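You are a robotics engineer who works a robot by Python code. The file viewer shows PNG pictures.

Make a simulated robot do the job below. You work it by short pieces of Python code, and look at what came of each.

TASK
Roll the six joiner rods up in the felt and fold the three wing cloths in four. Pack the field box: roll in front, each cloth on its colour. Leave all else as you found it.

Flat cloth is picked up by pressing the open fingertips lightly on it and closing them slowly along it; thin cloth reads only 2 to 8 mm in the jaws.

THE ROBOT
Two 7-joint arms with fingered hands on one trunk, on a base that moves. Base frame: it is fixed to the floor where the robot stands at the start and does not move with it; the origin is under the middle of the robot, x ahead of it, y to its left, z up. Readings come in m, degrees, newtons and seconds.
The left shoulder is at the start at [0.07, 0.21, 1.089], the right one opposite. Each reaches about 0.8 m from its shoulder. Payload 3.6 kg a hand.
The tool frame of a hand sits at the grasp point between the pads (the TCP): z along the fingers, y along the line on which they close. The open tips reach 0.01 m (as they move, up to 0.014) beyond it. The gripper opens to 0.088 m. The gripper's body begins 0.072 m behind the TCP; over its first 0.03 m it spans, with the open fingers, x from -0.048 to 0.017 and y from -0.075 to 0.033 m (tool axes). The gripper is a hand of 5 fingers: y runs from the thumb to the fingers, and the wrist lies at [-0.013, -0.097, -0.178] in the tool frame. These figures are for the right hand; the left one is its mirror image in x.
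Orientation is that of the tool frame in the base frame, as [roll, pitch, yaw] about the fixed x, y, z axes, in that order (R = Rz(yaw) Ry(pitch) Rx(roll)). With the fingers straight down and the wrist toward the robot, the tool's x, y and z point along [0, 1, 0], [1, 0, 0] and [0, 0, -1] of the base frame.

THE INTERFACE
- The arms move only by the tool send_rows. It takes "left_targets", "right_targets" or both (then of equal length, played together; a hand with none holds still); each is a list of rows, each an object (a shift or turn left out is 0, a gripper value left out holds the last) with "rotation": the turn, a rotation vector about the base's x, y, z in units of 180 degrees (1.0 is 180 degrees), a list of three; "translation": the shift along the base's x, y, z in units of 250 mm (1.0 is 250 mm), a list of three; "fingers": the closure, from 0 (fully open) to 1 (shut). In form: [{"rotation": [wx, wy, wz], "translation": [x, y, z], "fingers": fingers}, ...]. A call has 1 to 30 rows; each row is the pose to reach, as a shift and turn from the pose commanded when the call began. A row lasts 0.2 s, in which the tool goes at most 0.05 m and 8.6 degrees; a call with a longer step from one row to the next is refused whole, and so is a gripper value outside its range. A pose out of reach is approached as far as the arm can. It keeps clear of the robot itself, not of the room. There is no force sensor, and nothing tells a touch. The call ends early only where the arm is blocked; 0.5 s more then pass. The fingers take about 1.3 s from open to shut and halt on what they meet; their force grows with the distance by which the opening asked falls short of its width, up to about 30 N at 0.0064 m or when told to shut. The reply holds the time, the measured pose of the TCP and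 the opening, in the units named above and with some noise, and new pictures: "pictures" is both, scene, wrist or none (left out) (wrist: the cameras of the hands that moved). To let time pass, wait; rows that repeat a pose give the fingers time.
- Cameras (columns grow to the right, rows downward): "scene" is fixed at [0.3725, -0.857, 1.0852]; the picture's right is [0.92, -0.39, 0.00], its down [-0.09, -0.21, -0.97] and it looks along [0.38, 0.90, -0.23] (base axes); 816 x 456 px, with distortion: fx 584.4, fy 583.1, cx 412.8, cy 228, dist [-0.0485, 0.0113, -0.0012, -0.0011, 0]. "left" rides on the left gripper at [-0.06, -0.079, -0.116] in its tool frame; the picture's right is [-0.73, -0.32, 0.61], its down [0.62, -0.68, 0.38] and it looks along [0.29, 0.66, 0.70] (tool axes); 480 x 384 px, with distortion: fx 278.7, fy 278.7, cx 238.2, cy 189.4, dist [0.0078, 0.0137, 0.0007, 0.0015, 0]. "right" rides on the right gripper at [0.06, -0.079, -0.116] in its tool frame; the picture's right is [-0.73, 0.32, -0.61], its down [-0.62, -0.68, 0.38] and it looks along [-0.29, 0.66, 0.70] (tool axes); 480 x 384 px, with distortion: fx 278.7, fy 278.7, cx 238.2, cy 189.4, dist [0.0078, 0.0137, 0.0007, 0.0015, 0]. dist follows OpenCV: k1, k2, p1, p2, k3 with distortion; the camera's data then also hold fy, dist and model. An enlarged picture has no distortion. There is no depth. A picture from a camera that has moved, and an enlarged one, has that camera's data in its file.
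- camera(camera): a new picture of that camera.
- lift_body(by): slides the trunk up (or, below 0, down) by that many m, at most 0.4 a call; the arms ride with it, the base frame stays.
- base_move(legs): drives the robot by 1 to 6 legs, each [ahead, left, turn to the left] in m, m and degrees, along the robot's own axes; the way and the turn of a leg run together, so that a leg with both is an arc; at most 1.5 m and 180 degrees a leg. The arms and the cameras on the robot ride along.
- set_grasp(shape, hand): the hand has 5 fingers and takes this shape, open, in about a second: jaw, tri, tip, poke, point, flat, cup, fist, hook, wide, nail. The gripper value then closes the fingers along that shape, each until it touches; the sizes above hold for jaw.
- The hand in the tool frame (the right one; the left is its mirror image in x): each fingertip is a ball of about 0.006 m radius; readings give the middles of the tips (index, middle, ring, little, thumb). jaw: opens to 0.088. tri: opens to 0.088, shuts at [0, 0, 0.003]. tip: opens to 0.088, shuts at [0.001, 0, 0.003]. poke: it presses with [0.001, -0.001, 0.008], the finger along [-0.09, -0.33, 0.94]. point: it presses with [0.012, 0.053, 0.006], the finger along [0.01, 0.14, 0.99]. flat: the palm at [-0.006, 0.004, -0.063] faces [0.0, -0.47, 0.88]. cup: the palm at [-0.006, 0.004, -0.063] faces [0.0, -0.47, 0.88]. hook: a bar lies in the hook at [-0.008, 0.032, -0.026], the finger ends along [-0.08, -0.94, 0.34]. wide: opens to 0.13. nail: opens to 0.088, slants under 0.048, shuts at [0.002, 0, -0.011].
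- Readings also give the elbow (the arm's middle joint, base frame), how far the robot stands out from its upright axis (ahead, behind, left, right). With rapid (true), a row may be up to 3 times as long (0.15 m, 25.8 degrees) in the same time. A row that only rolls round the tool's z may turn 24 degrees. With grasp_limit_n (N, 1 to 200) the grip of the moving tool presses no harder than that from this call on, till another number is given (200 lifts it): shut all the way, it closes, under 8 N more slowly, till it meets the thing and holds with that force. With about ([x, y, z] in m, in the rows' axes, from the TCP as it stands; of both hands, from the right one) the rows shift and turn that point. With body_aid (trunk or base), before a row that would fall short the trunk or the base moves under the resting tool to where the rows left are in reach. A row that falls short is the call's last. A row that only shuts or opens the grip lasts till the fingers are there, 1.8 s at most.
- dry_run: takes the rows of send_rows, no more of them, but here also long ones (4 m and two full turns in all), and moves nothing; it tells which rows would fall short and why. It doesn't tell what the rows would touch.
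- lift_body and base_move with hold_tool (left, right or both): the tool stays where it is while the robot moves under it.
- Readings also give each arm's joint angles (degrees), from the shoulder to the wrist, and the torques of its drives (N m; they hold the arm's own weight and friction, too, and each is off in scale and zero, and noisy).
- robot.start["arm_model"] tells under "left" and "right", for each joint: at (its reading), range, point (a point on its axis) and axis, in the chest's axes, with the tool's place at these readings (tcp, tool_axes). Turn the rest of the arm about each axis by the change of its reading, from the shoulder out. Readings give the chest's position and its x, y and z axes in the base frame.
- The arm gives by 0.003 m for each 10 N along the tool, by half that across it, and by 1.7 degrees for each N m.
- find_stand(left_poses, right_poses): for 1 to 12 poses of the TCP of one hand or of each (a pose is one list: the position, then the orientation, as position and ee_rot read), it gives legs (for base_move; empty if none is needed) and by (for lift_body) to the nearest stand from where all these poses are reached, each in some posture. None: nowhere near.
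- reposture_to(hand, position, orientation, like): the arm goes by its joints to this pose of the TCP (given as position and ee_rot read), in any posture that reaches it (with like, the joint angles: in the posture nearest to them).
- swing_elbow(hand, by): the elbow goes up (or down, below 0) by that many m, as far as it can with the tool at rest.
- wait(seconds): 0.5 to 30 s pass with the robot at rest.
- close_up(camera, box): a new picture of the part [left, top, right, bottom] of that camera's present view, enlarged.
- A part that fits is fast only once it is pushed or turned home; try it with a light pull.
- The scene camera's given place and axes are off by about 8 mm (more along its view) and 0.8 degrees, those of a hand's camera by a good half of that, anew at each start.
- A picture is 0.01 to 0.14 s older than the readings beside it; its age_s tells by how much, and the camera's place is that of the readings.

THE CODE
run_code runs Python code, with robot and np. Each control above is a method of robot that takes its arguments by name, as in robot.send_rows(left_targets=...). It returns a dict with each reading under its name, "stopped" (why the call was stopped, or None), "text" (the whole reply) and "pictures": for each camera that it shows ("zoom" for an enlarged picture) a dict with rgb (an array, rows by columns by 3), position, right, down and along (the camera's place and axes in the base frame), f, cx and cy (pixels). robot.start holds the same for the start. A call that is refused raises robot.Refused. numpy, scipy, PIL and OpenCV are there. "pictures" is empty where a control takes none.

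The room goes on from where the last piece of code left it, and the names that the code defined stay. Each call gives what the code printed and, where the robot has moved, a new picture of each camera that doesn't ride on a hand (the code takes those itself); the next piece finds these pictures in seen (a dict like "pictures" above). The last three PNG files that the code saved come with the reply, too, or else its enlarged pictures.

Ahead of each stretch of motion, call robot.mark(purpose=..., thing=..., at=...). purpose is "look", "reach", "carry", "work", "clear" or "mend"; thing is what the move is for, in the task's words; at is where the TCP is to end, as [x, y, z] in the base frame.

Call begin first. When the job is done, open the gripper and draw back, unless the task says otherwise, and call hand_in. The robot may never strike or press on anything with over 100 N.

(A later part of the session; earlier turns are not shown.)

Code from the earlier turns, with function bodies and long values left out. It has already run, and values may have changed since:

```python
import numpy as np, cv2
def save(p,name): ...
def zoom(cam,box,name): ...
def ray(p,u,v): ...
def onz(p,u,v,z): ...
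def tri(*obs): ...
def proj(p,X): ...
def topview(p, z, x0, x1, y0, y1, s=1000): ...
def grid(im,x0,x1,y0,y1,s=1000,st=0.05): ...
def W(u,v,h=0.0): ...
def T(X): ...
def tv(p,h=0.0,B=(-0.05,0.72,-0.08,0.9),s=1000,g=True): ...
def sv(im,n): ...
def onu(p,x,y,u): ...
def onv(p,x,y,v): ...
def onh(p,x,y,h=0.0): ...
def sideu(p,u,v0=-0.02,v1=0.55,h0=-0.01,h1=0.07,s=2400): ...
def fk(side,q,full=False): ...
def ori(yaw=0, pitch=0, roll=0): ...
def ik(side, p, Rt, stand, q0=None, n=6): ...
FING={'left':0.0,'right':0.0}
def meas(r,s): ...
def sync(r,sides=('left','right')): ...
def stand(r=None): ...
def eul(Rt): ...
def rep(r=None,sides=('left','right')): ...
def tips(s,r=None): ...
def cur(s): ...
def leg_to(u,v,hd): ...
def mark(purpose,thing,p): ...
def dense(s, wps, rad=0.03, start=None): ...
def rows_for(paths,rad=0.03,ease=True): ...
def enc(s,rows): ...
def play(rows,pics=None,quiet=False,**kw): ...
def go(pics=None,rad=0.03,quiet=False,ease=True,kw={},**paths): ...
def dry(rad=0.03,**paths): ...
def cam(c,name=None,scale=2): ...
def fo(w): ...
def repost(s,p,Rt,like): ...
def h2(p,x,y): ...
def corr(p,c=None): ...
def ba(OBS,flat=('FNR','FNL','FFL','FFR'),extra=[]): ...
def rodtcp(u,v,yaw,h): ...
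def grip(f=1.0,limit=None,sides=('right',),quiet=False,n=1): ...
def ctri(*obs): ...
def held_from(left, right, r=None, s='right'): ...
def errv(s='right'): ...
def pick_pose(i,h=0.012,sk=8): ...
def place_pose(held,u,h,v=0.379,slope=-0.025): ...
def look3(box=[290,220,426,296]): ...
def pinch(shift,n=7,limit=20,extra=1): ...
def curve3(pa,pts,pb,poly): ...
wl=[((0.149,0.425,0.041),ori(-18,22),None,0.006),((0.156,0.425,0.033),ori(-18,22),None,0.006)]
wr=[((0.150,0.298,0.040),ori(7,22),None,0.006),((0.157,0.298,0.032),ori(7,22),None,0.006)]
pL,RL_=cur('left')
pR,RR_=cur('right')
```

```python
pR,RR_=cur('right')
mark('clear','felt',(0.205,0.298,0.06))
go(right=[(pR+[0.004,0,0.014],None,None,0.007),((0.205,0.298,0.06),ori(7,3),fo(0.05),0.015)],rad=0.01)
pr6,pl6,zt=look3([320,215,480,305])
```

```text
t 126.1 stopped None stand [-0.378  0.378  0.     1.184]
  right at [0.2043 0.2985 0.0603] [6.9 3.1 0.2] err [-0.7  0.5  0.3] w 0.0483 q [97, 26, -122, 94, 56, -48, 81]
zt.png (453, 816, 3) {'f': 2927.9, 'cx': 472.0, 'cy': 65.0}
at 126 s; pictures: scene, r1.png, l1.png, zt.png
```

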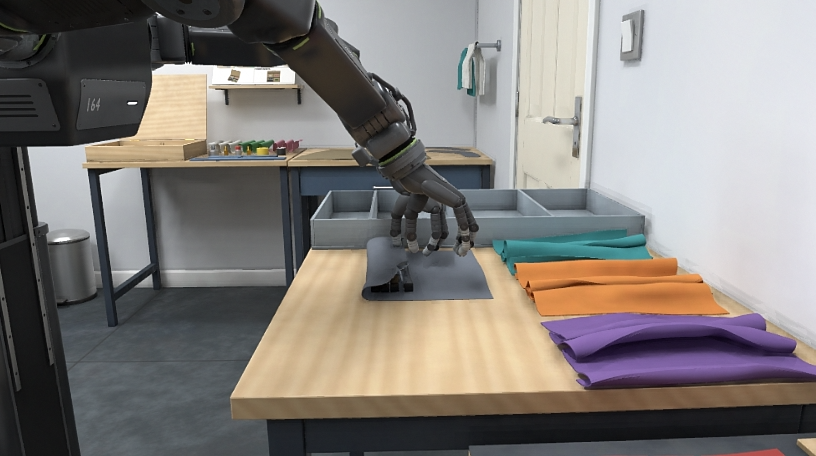

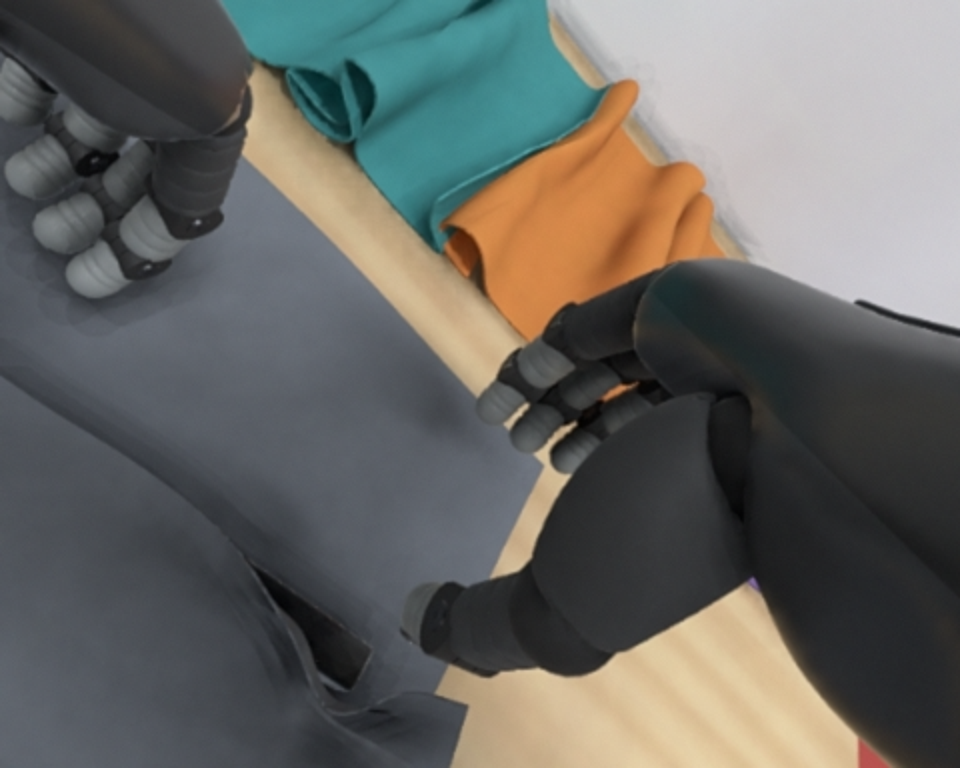

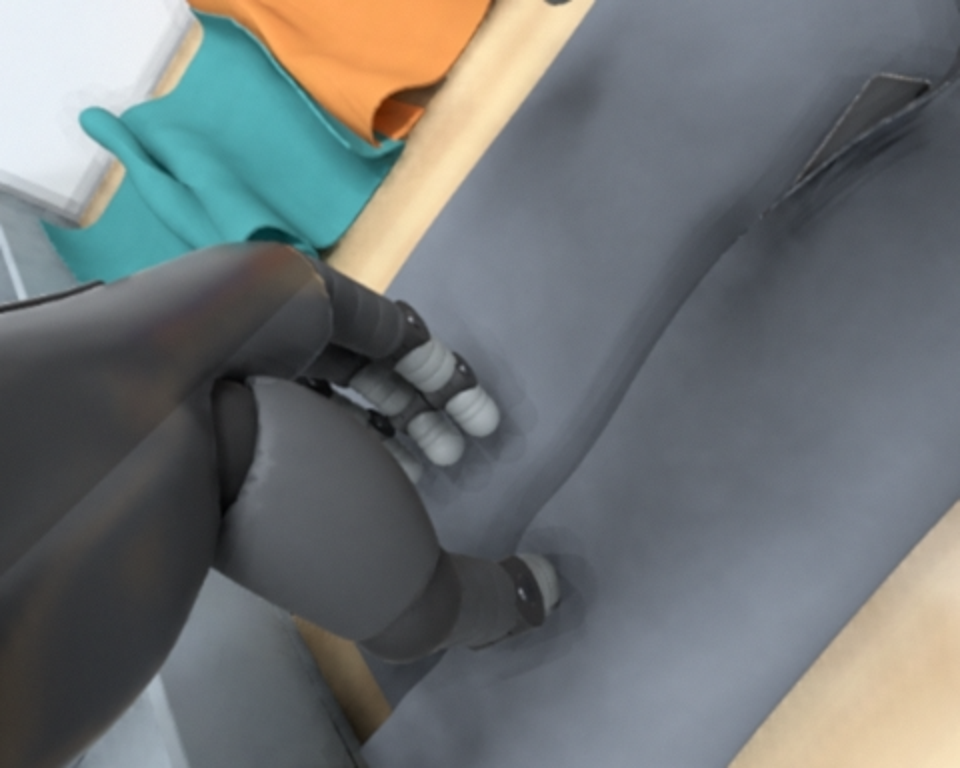

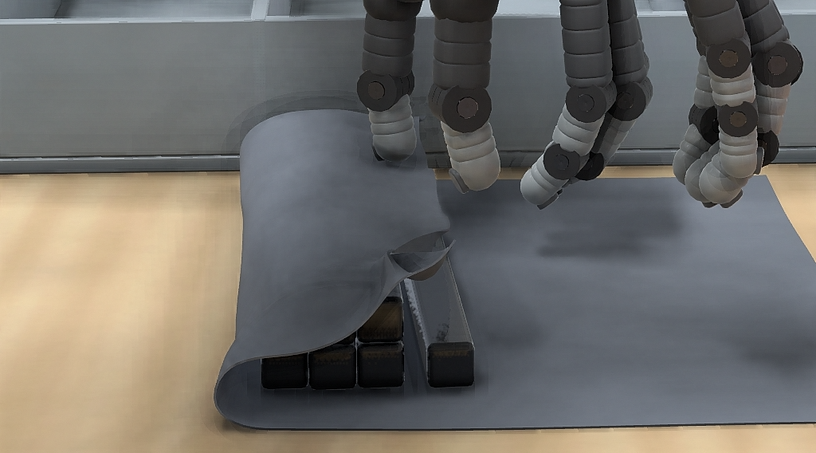

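```python
cr=corr(pr6);cl=corr(pl6);cz=corr(zt)
print([onh(cr,x/2,y/2,0.001) for x,y in((543,463),(480,400),(400,320),(330,240),(250,162))])
print([onh(cl,x/2,y/2,0.001) for x,y in((387,295),(480,155),(590,10))], onh(cz,766,176,0.001))
print('bundle',onv(cz,262,385,0.28),onv(cz,473,385,0.28),'fold',onv(cz,215,400,0.254),onv(cz,240,150,0.5))
```

```text
[array([0.2762, 0.2528, 0.001 ]), array([0.276 , 0.2936, 0.001 ]), array([0.2758, 0.3418, 0.001 ]), array([0.2792, 0.3838, 0.001 ]), array([0.2782, 0.4246, 0.001 ])]
[array([0.2803, 0.4037, 0.001 ]), array([0.2821, 0.3374, 0.001 ]), array([0.2777, 0.2734, 0.001 ])] [0.2764 0.4992 0.001 ]
bundle [0.1132 0.28   0.0032] [0.1704 0.28   0.0025] fold [0.1023 0.254  0.0083] [0.0953 0.5    0.0119]
at 126 s; pictures: none, as the robot has not moved
```

```python
RL=ori(-7,-3); RR=ori(7,-3)
pR=np.array([0.2565,0.303,0.0086]); pL=np.array([0.2565,0.453,0.0086])
mark('reach','felt',pR)
go(left=[((0.182,0.423,0.052),None,None,0.012),(pL+[-0.005,0,0.04],RL,fo(0.036),0.025),(pL+[0,0,0.008],RL,None,0.012),(pL,RL,None,0.004)],
   right=[((0.215,0.299,0.06),None,None,0.012),(pR+[-0.003,0,0.04],RR,fo(0.036),0.025),(pR+[0,0,0.008],RR,None,0.012),(pR,RR,None,0.004)],rad=0.02)
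print(tips('left'),tips('right'))
pr6,pl6,zt=look3([350,215,530,315])
```

```text
t 128.7 stopped None stand [-0.378  0.378  0.     1.184]
  left at [0.2557 0.4536 0.0107] [-7.1 -3.2 -0.1] err [-0.8  0.6  2.1] w 0.0358 q [86, 21, -118, 78, 45, -42, 80]
  right at [0.2553 0.3043 0.0105] [ 7.  -2.9 -0. ] err [-1.2  1.3  1.9] w 0.035 q [88, 19, -122, 77, 47, -40, 84]
[[0.2793 0.4459 0.0089]
 [0.2803 0.4597 0.0094]
 [0.2823 0.473  0.0104]
 [0.2849 0.4858 0.0223]
 [0.2304 0.4569 0.0071]] [[0.279  0.3124 0.007 ]
 [0.279  0.2976 0.0093]
 [0.2824 0.2845 0.0117]
 [0.2845 0.2726 0.0221]
 [0.2315 0.3006 0.0065]]
zt.png (453, 816, 3) {'f': 2630.0, 'cx': 284.6, 'cy': 58.4}
at 129 s; pictures: scene, r1.png, l1.png, zt.png
```

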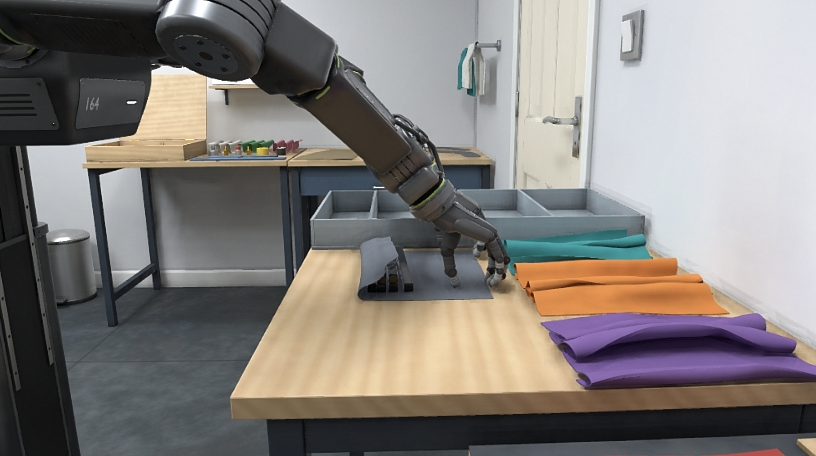

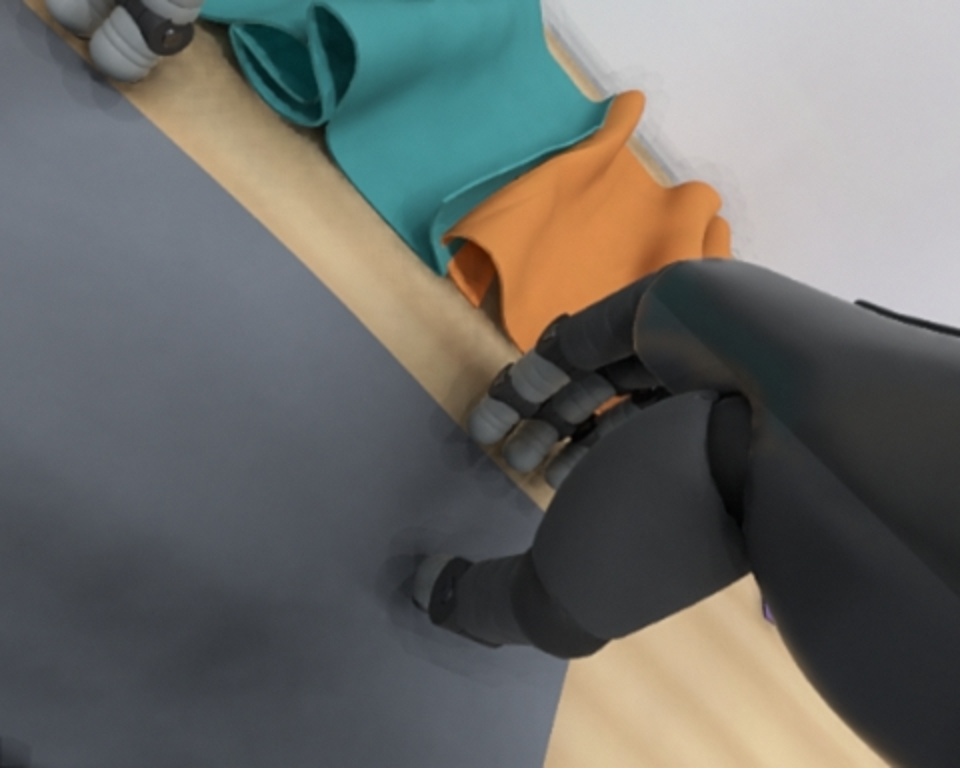

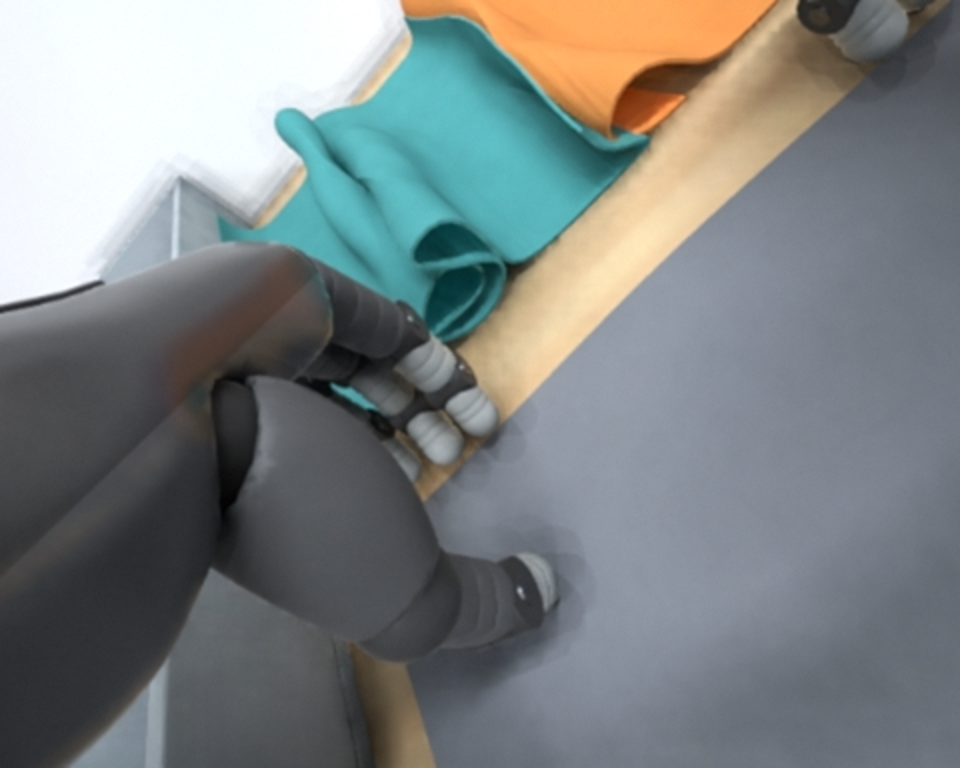

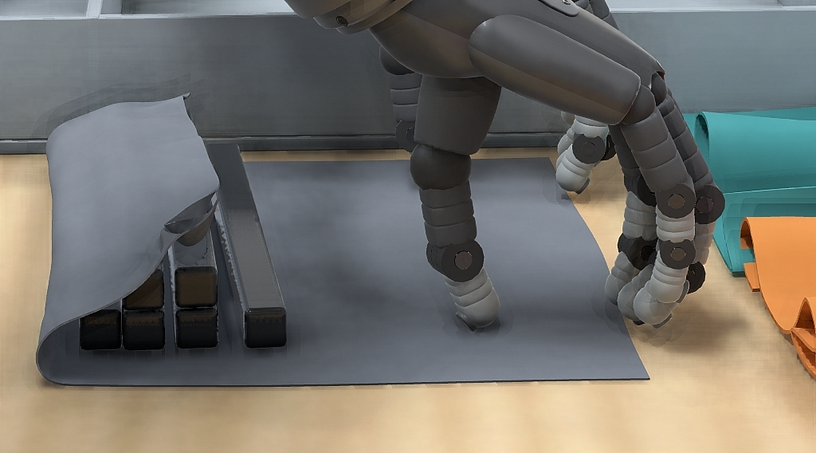

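```python
mark('work','felt',(0.241,0.303,0.009))
rows={}
for s,p,R in(('left',pL,ori(-7,0.3)),('right',pR,ori(7,0.0))):
    p=p+[0.001,0,-0.0003]; f0=FING[s]; n=9; y=R[:,1]*[1,1,0]
    rows[s]=[(p,R,f0)]*2+[(p-y*0.016*(i+1)/n,R,f0+(1-f0)*(i+1)/n) for i in range(n)]; rows[s]+=[rows[s][-1]]
r=play(rows,grasp_limit_n=20); print(tips('left'),tips('right'))
pr6,pl6,zt=look3([350,215,530,315])
```

```text
t 132.0 stopped None stand [-0.378  0.378  0.     1.184]
  left at [0.241  0.4543 0.0108] [-7.1  0.2 -0. ] err [-0.6 -0.7  2.5] w 0.0 q [87, 22, -119, 80, 50, -43, 79]
  right at [0.2409 0.3035 0.0089] [ 7.  -0.1  0. ] err [-0.7  2.4  0.6] w 0.0 q [89, 20, -122, 80, 50, -42, 82]
[[0.2466 0.4491 0.0069]
 [0.2471 0.463  0.0067]
 [0.2444 0.4785 0.0105]
 [0.2468 0.4906 0.0205]
 [0.2375 0.4551 0.0082]] [[0.2425 0.3093 0.0061]
 [0.2427 0.2934 0.0056]
 [0.2423 0.2796 0.0088]
 [0.2458 0.268  0.0187]
 [0.2397 0.3015 0.0064]]
zt.png (453, 816, 3) {'f': 2630.0, 'cx': 284.6, 'cy': 58.4}
at 134 s; pictures: scene, r1.png, l1.png, zt.png
```

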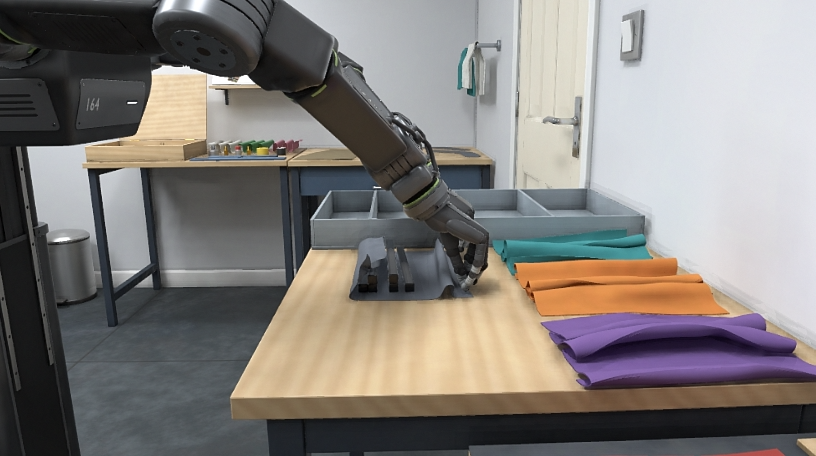

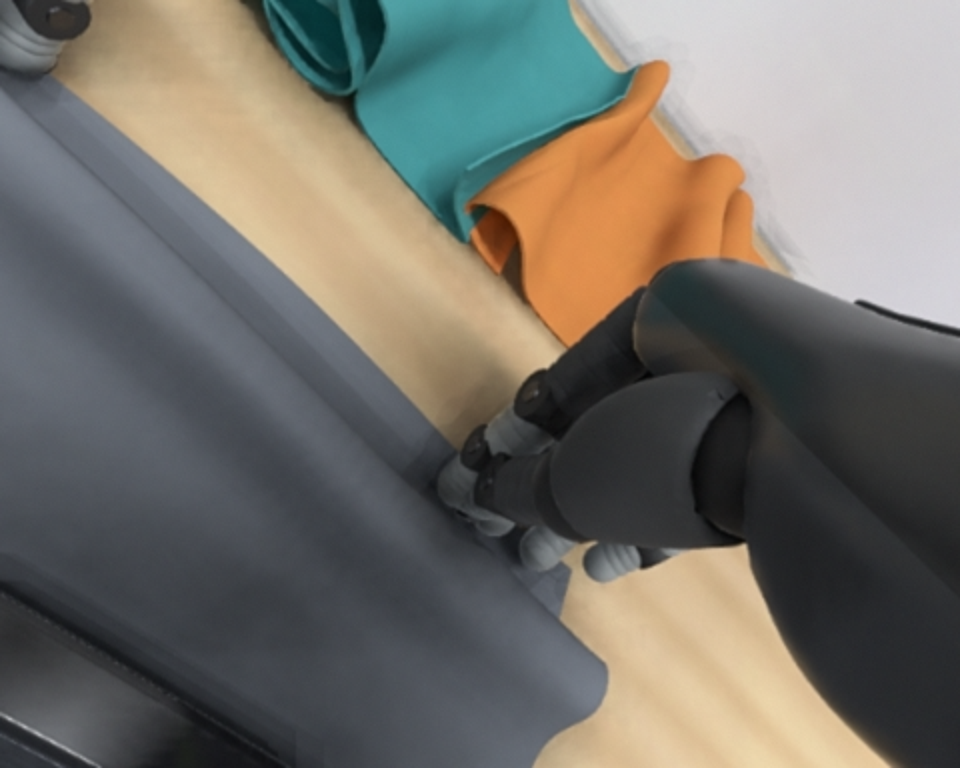

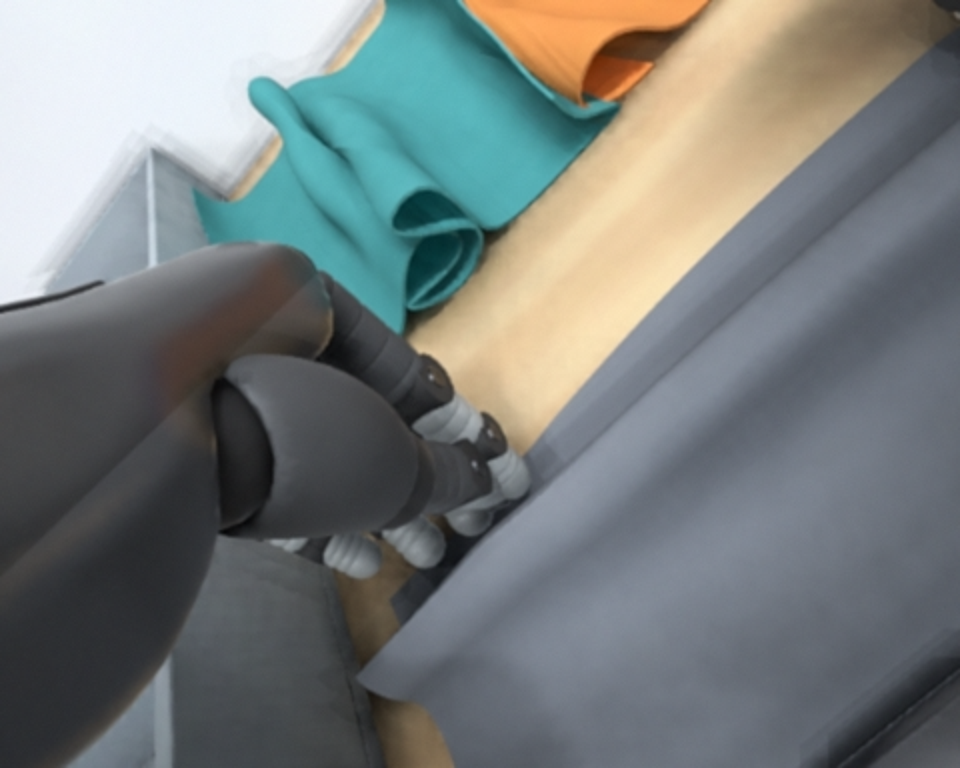

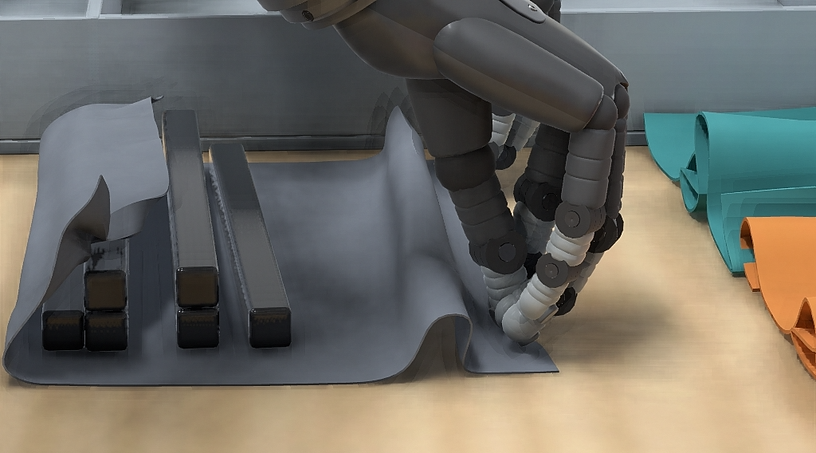

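```python
mark('mend','felt',(0.228,0.32,0.012))
p,R=cur('right')
go(right=[(p+[0.002,0,0.028],None,0.93,0.02),((0.230,0.322,0.04),ori(12,-1),fo(0.045),0.015)],rad=0.01)
pr6,pl6,zt=look3([350,215,530,315])
```

```text
t 136.4 stopped None stand [-0.378  0.378  0.     1.185]
  right at [0.2291 0.3238 0.0402] [11.8 -0.8 -0.2] err [-0.9  1.8  0.2] w 0.0418 q [93, 21, -122, 86, 51, -43, 80]
zt.png (453, 816, 3) {'f': 2630.0, 'cx': 284.6, 'cy': 58.4}
at 139 s; pictures: scene, r1.png, l1.png, zt.png
```

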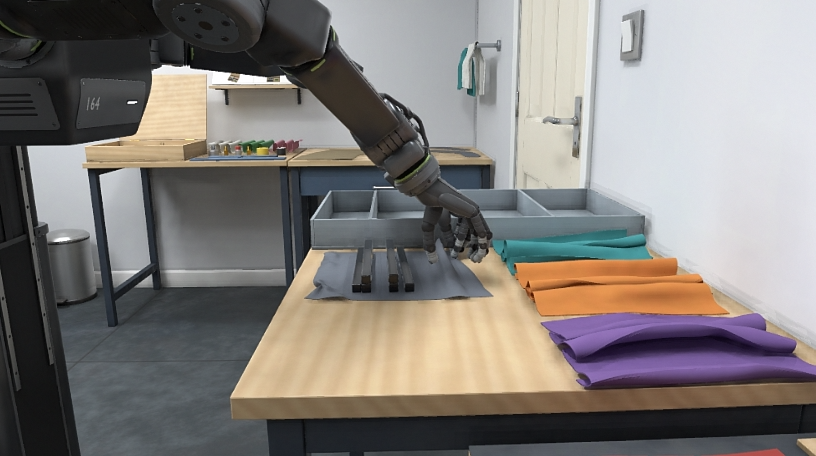

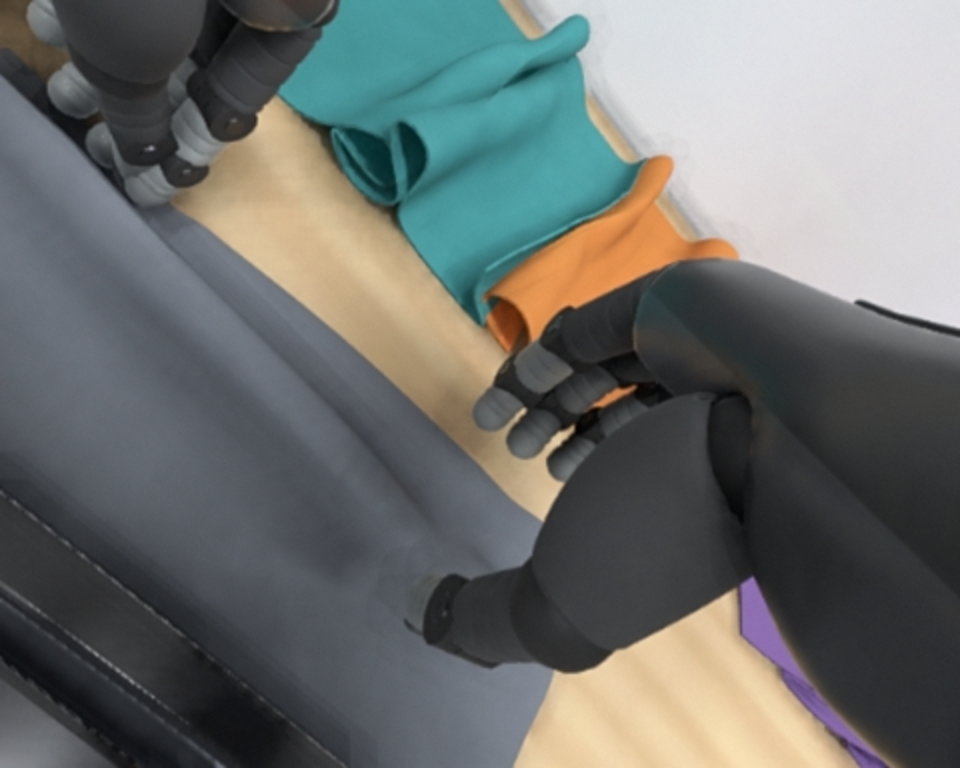

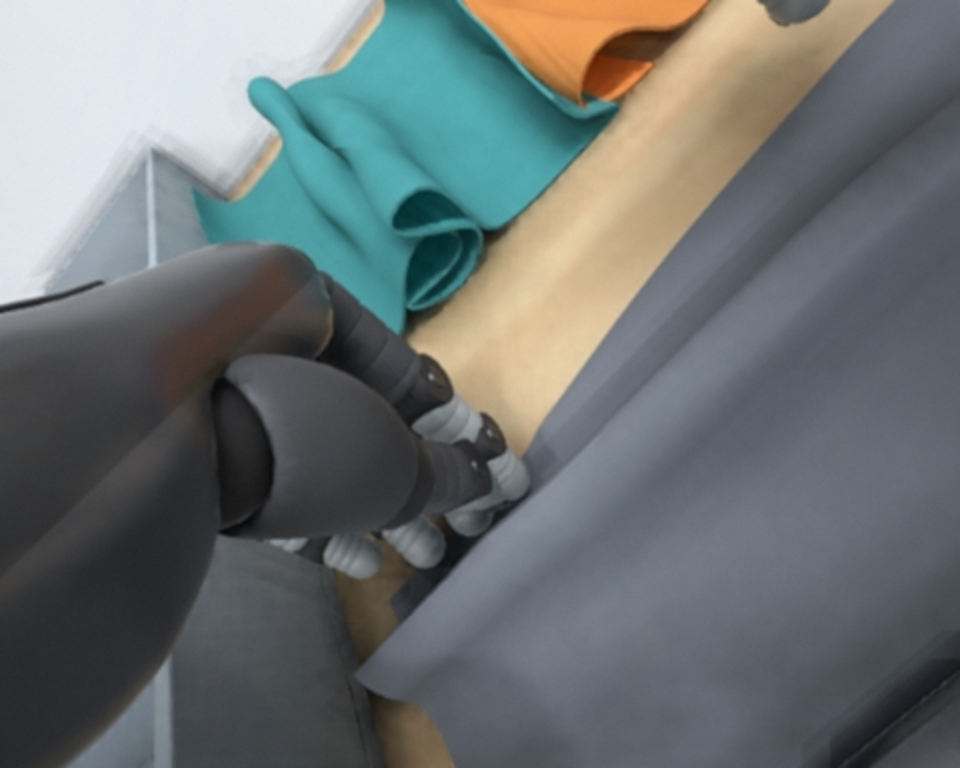

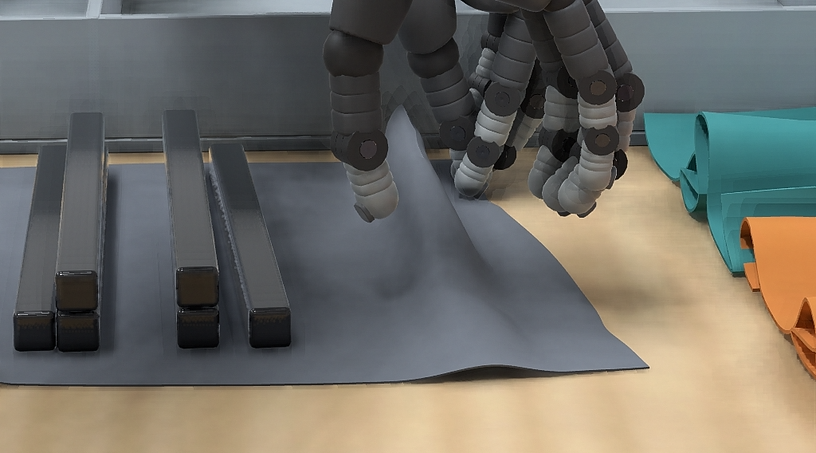

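```python
zu=zoom('scene',[290,235,426,311],'zu.png'); zu['cam']='scene'
cz=corr(zu)
cr=corr(pr6)
print([onh(cr,x/2,y/2,0.001) for x,y in((180,207),(300,300),(400,395),(490,480),(540,518))])
```

```text
zu.png (453, 816, 3) {'f': 3461.4, 'cx': 733.3, 'cy': -41.9}
[array([0.2497, 0.4427, 0.001 ]), array([0.2599, 0.3993, 0.001 ]), array([0.2645, 0.3529, 0.001 ]), array([0.2691, 0.3069, 0.001 ]), array([0.275 , 0.2812, 0.001 ])]
at 141 s; pictures: zu.png
```

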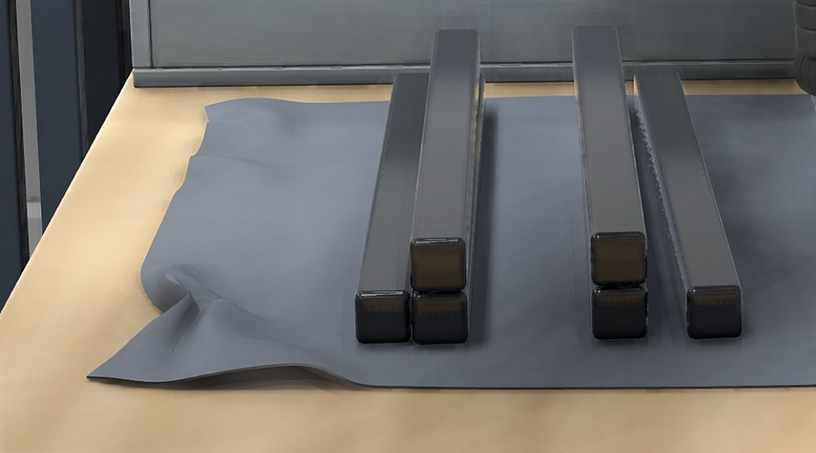

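```python
R=ori(9,-2.5); p=np.array([0.2375,0.322,0.0068])
mark('mend','felt',(0.226,0.32,0.008))
go(right=[(p+[0,0,0.012],R,fo(0.052),0.015),(p,R,None,0.005)],quiet=True)
print(tips('right'))
f0=FING['right']; n=11; y=R[:,1]*[1,1,0]
rows={'right':[(p-y*0.013*(i+1)/n+[0,0,0.001*(i+1)/n],R,f0+(1-f0)*(i+1)/n) for i in range(n)]}; rows['right']+=[rows['right'][-1]]
r=play(rows,grasp_limit_n=20); print(tips('right'))
pr6,pl6,zt=look3([350,215,530,315])
```

```text
[[0.2674 0.3333 0.009 ]
 [0.2694 0.3198 0.0083]
 [0.2713 0.3053 0.0128]
 [0.2749 0.2928 0.0214]
 [0.205  0.3177 0.0078]]
t 145.8 stopped None stand [-0.378  0.378  0.     1.182]
  right at [0.2234 0.3222 0.0088] [ 9.1 -2.5  0.1] err [-1.3  2.2  1. ] w 0.0034 q [89, 20, -122, 85, 42, -44, 88]
[[0.2296 0.3248 0.0062]
 [0.2281 0.3138 0.0075]
 [0.2279 0.3001 0.0075]
 [0.2308 0.287  0.0185]
 [0.2182 0.3215 0.0081]]
zt.png (453, 816, 3) {'f': 2630.0, 'cx': 284.6, 'cy': 58.4}
at 148 s; pictures: scene, r1.png, l1.png, zt.png
```

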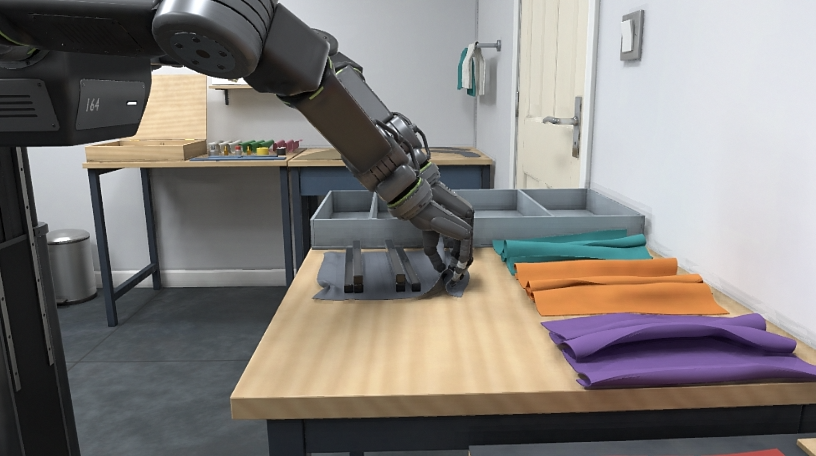

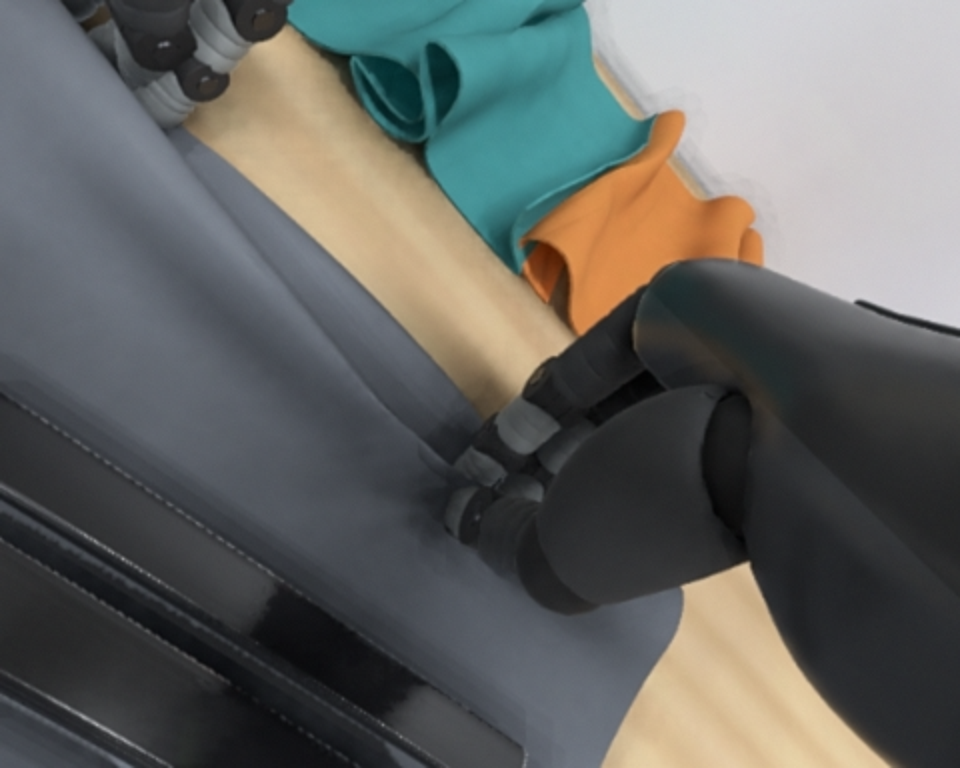

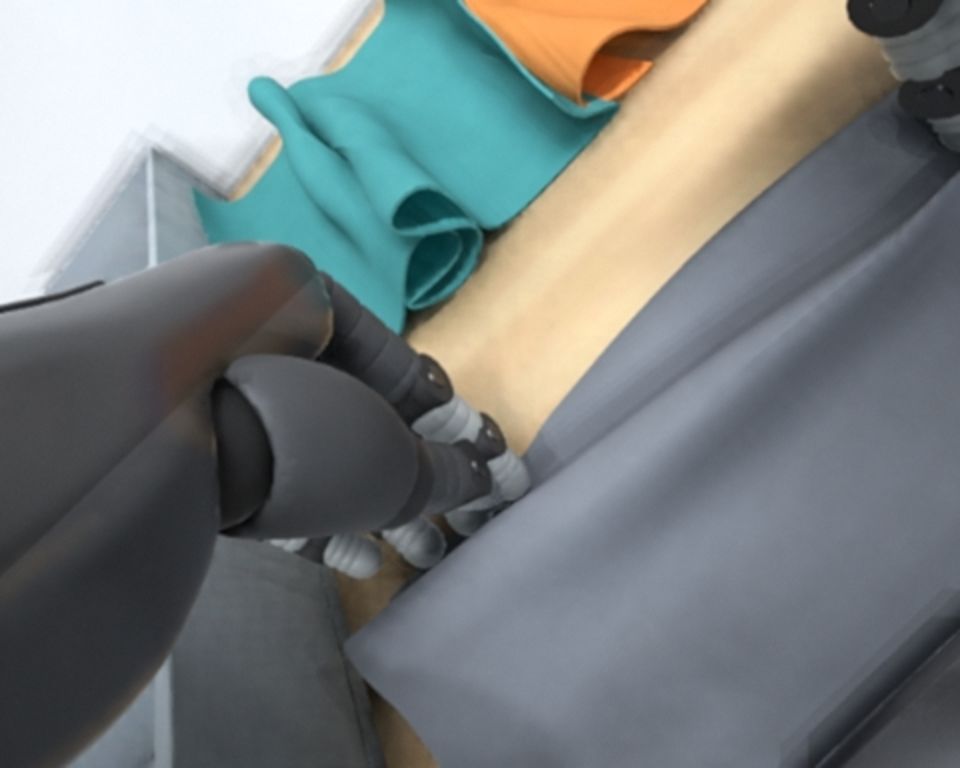

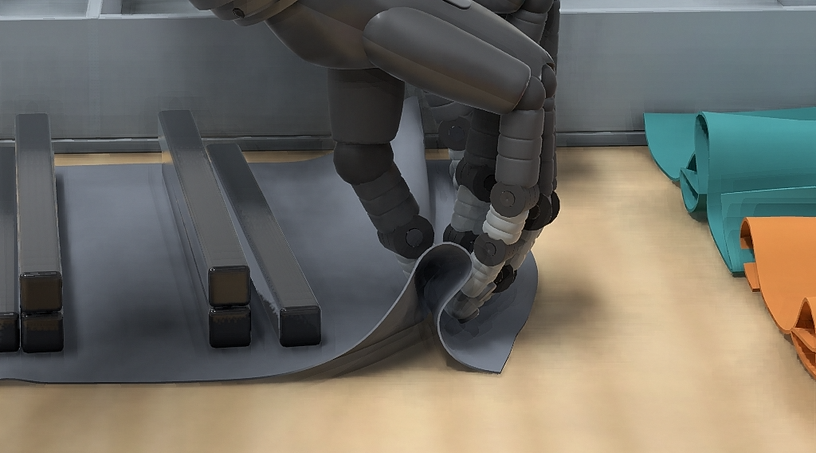

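```python
mark('mend','joiner rods',(0.066,0.372,0.012))
pL,_=cur('left'); pR,_=cur('right')
wl=[(pL+[0.003,0.003,0.045],ori(-12,0),0.9,0.03),((0.10,0.452,0.065),ori(-10,-5),fo(0.035),0.042),((0.02,0.385,0.055),ori(0,-8),fo(0.04),0.04),((0.012,0.372,0.0145),ori(0,-8),None,0.022)]
wr=[(pR+[0.008,0,0.008],ori(22,6),None,0.02),(pR+[0.014,0,0.012],ori(32,12),None,0.02),(None,None,None),(None,None,None)]
go(left=wl,right=wr,rad=0.02)
zt=zoom('scene',[290,215,490,326],'zt.png'); zt['cam']='scene'
```

```text
t 151.3 stopped None stand [-0.378  0.378  0.     1.184]
  left at [0.0112 0.3708 0.0141] [-0.  -8.2  0. ] err [-0.8 -1.2 -0.4] w 0.0392 q [98, -2, -137, 123, 34, -81, 146]
  right at [0.2381 0.3196 0.0199] [31.8 12.  -0.1] err [-0.6 -0.4  0.1] w 0.0 q [89, 16, -119, 66, 91, -39, 22]
zt.png (453, 816, 3) {'f': 2369.2, 'cx': 500.6, 'cy': 52.6}
at 151 s; pictures: scene, zt.png
```

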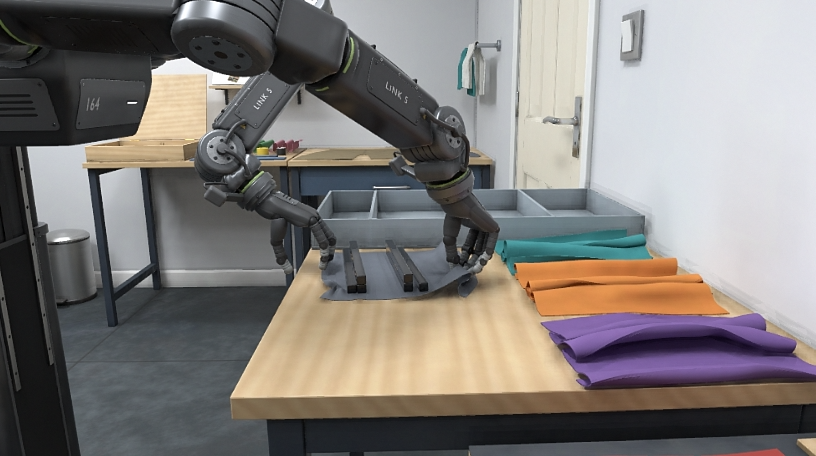

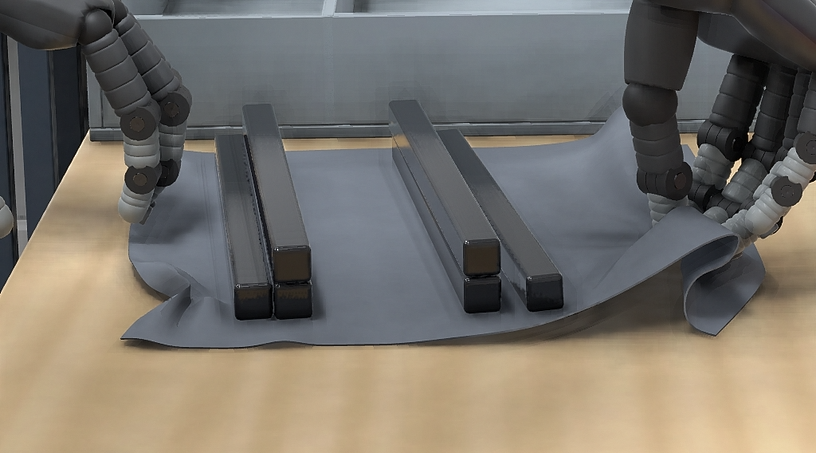

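```python
pr6=cam('right','r1.png'); pl6=cam('left','l1.png'); print(tips('right'),tips('left'))
```

```text
[[0.2364 0.3277 0.0147]
 [0.2424 0.3147 0.0167]
 [0.2481 0.2988 0.0202]
 [0.2584 0.2895 0.0304]
 [0.2321 0.3197 0.0196]] [[ 0.0378  0.3657  0.0142]
 [ 0.0373  0.3793  0.0155]
 [ 0.0374  0.3936  0.0186]
 [ 0.0369  0.4063  0.0281]
 [-0.0156  0.3713  0.0085]]
at 151 s; pictures: r1.png, l1.png
```

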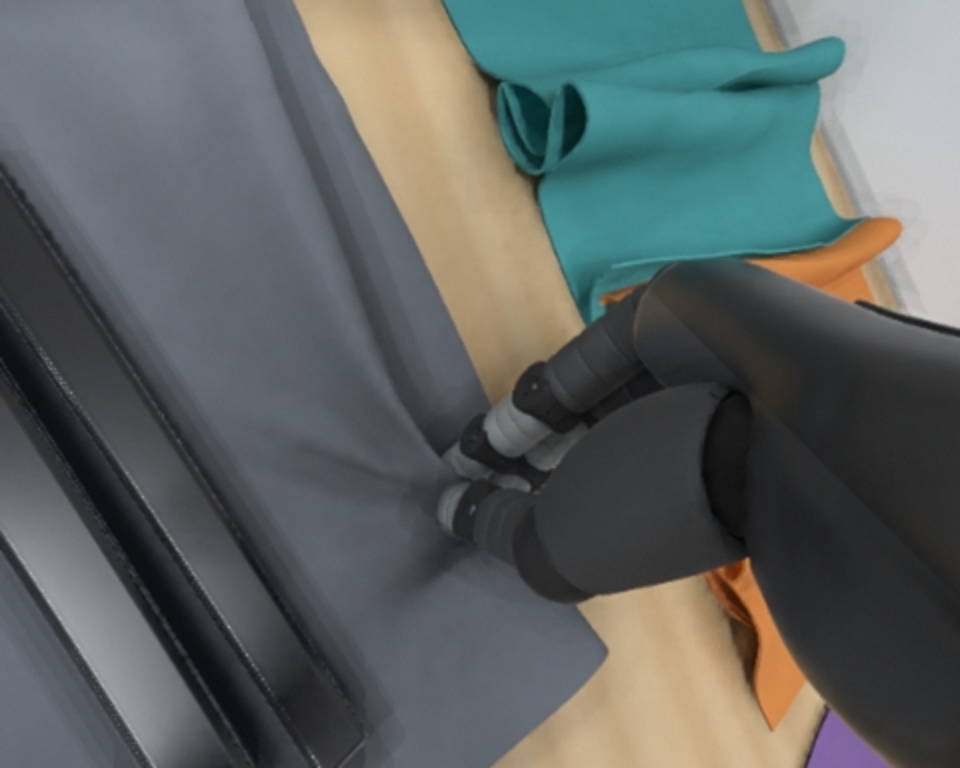

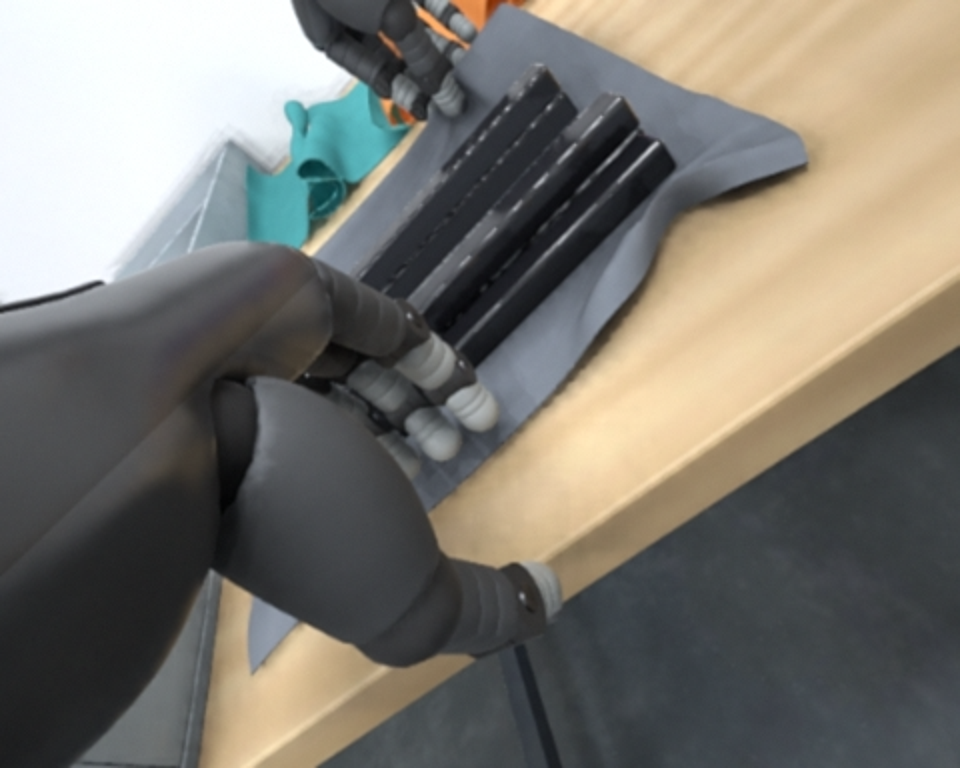

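```python
cl=corr(pl6);cz=corr(zt)
print('edge',[onh(cl,x/2,y/2,0.001) for x,y in((253,672),(300,622),(430,512),(500,445),(560,385),(640,285),(806,165))])
print('near rod',ctri((zt,235,285),h2(pl6,668,146)),onh(cz,235,285,0.0135),onh(cz,215,135,0.0135))
print('far rod',onh(cz,562,275,0.015),onh(cz,462,130,0.0135),'col',onh(cz,464,241,0.0255),onh(cz,389,101,0.0255))
sv(tv(cl,0.001,(-0.03,0.3,0.2,0.55),2400),'a.png')
```

```text
edge [array([0.0244, 0.4933, 0.001 ]), array([0.0294, 0.4674, 0.001 ]), array([0.0323, 0.4022, 0.001 ]), array([0.0363, 0.3706, 0.001 ]), array([0.0404, 0.3448, 0.001 ]), array([0.0523, 0.3087, 0.001 ]), array([0.0475, 0.2581, 0.001 ])]
near rod (array([0.0814, 0.2763, 0.0134]), [0.0009, 0.0009]) [0.0817 0.2783 0.0135] [0.0565 0.4729 0.0135]
far rod [0.1907 0.2805 0.015 ] [0.1585 0.4771 0.0135] col [0.1581 0.286  0.0255] [0.1283 0.48   0.0255]
at 151 s; pictures: a.png
```

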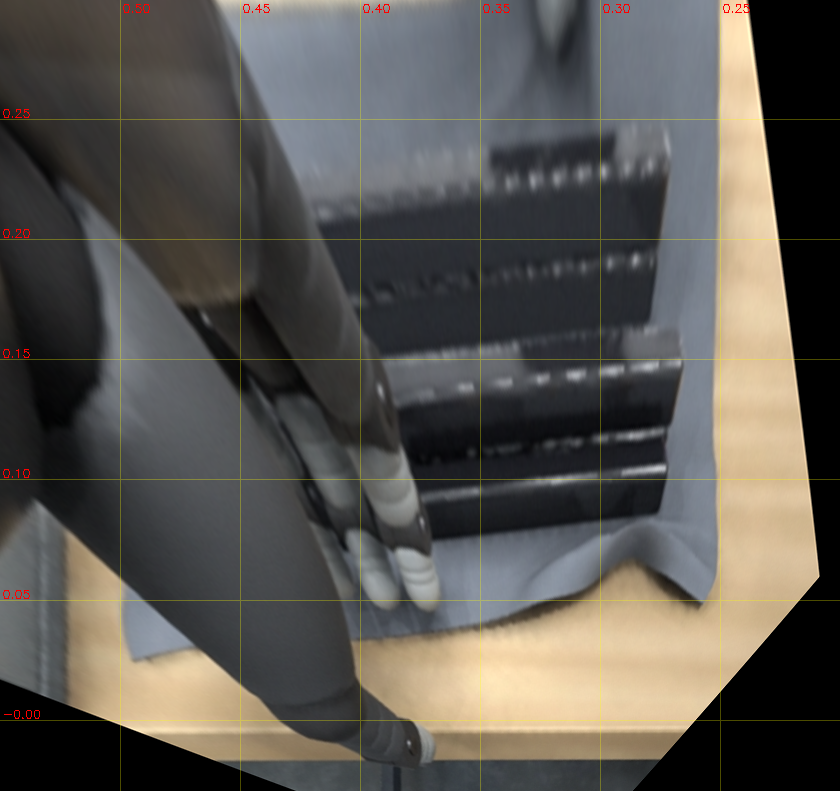

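```python
R=ori(4,-2.3); p=np.array([0.056,0.378,0.0068])
mark('mend','felt',p)
go(left=[((0.03,0.372,0.0135),ori(4,-4),None,0.012),((0.054,0.376,0.013),R,None,0.010),(p,R,None,0.004)],rad=0.004)
print(tips('left'))
pl6=cam('left','l1.png'); zt=zoom('scene',[290,215,490,326],'zt.png'); zt['cam']='scene'
```

```text
t 153.0 stopped None stand [-0.378  0.378  0.     1.18 ]
  left at [0.0558 0.3768 0.0107] [ 3.9 -3.1  0.2] err [-0.2 -1.2  3.9] w 0.0393 q [98, 5, -133, 115, 40, -73, 135]
[[0.0825 0.3735 0.0084]
 [0.0806 0.3879 0.0087]
 [0.0807 0.4013 0.0129]
 [0.0801 0.414  0.0225]
 [0.0286 0.3754 0.0075]]
zt.png (453, 816, 3) {'f': 2369.2, 'cx': 500.6, 'cy': 52.6}
at 154 s; pictures: scene, l1.png, zt.png
```

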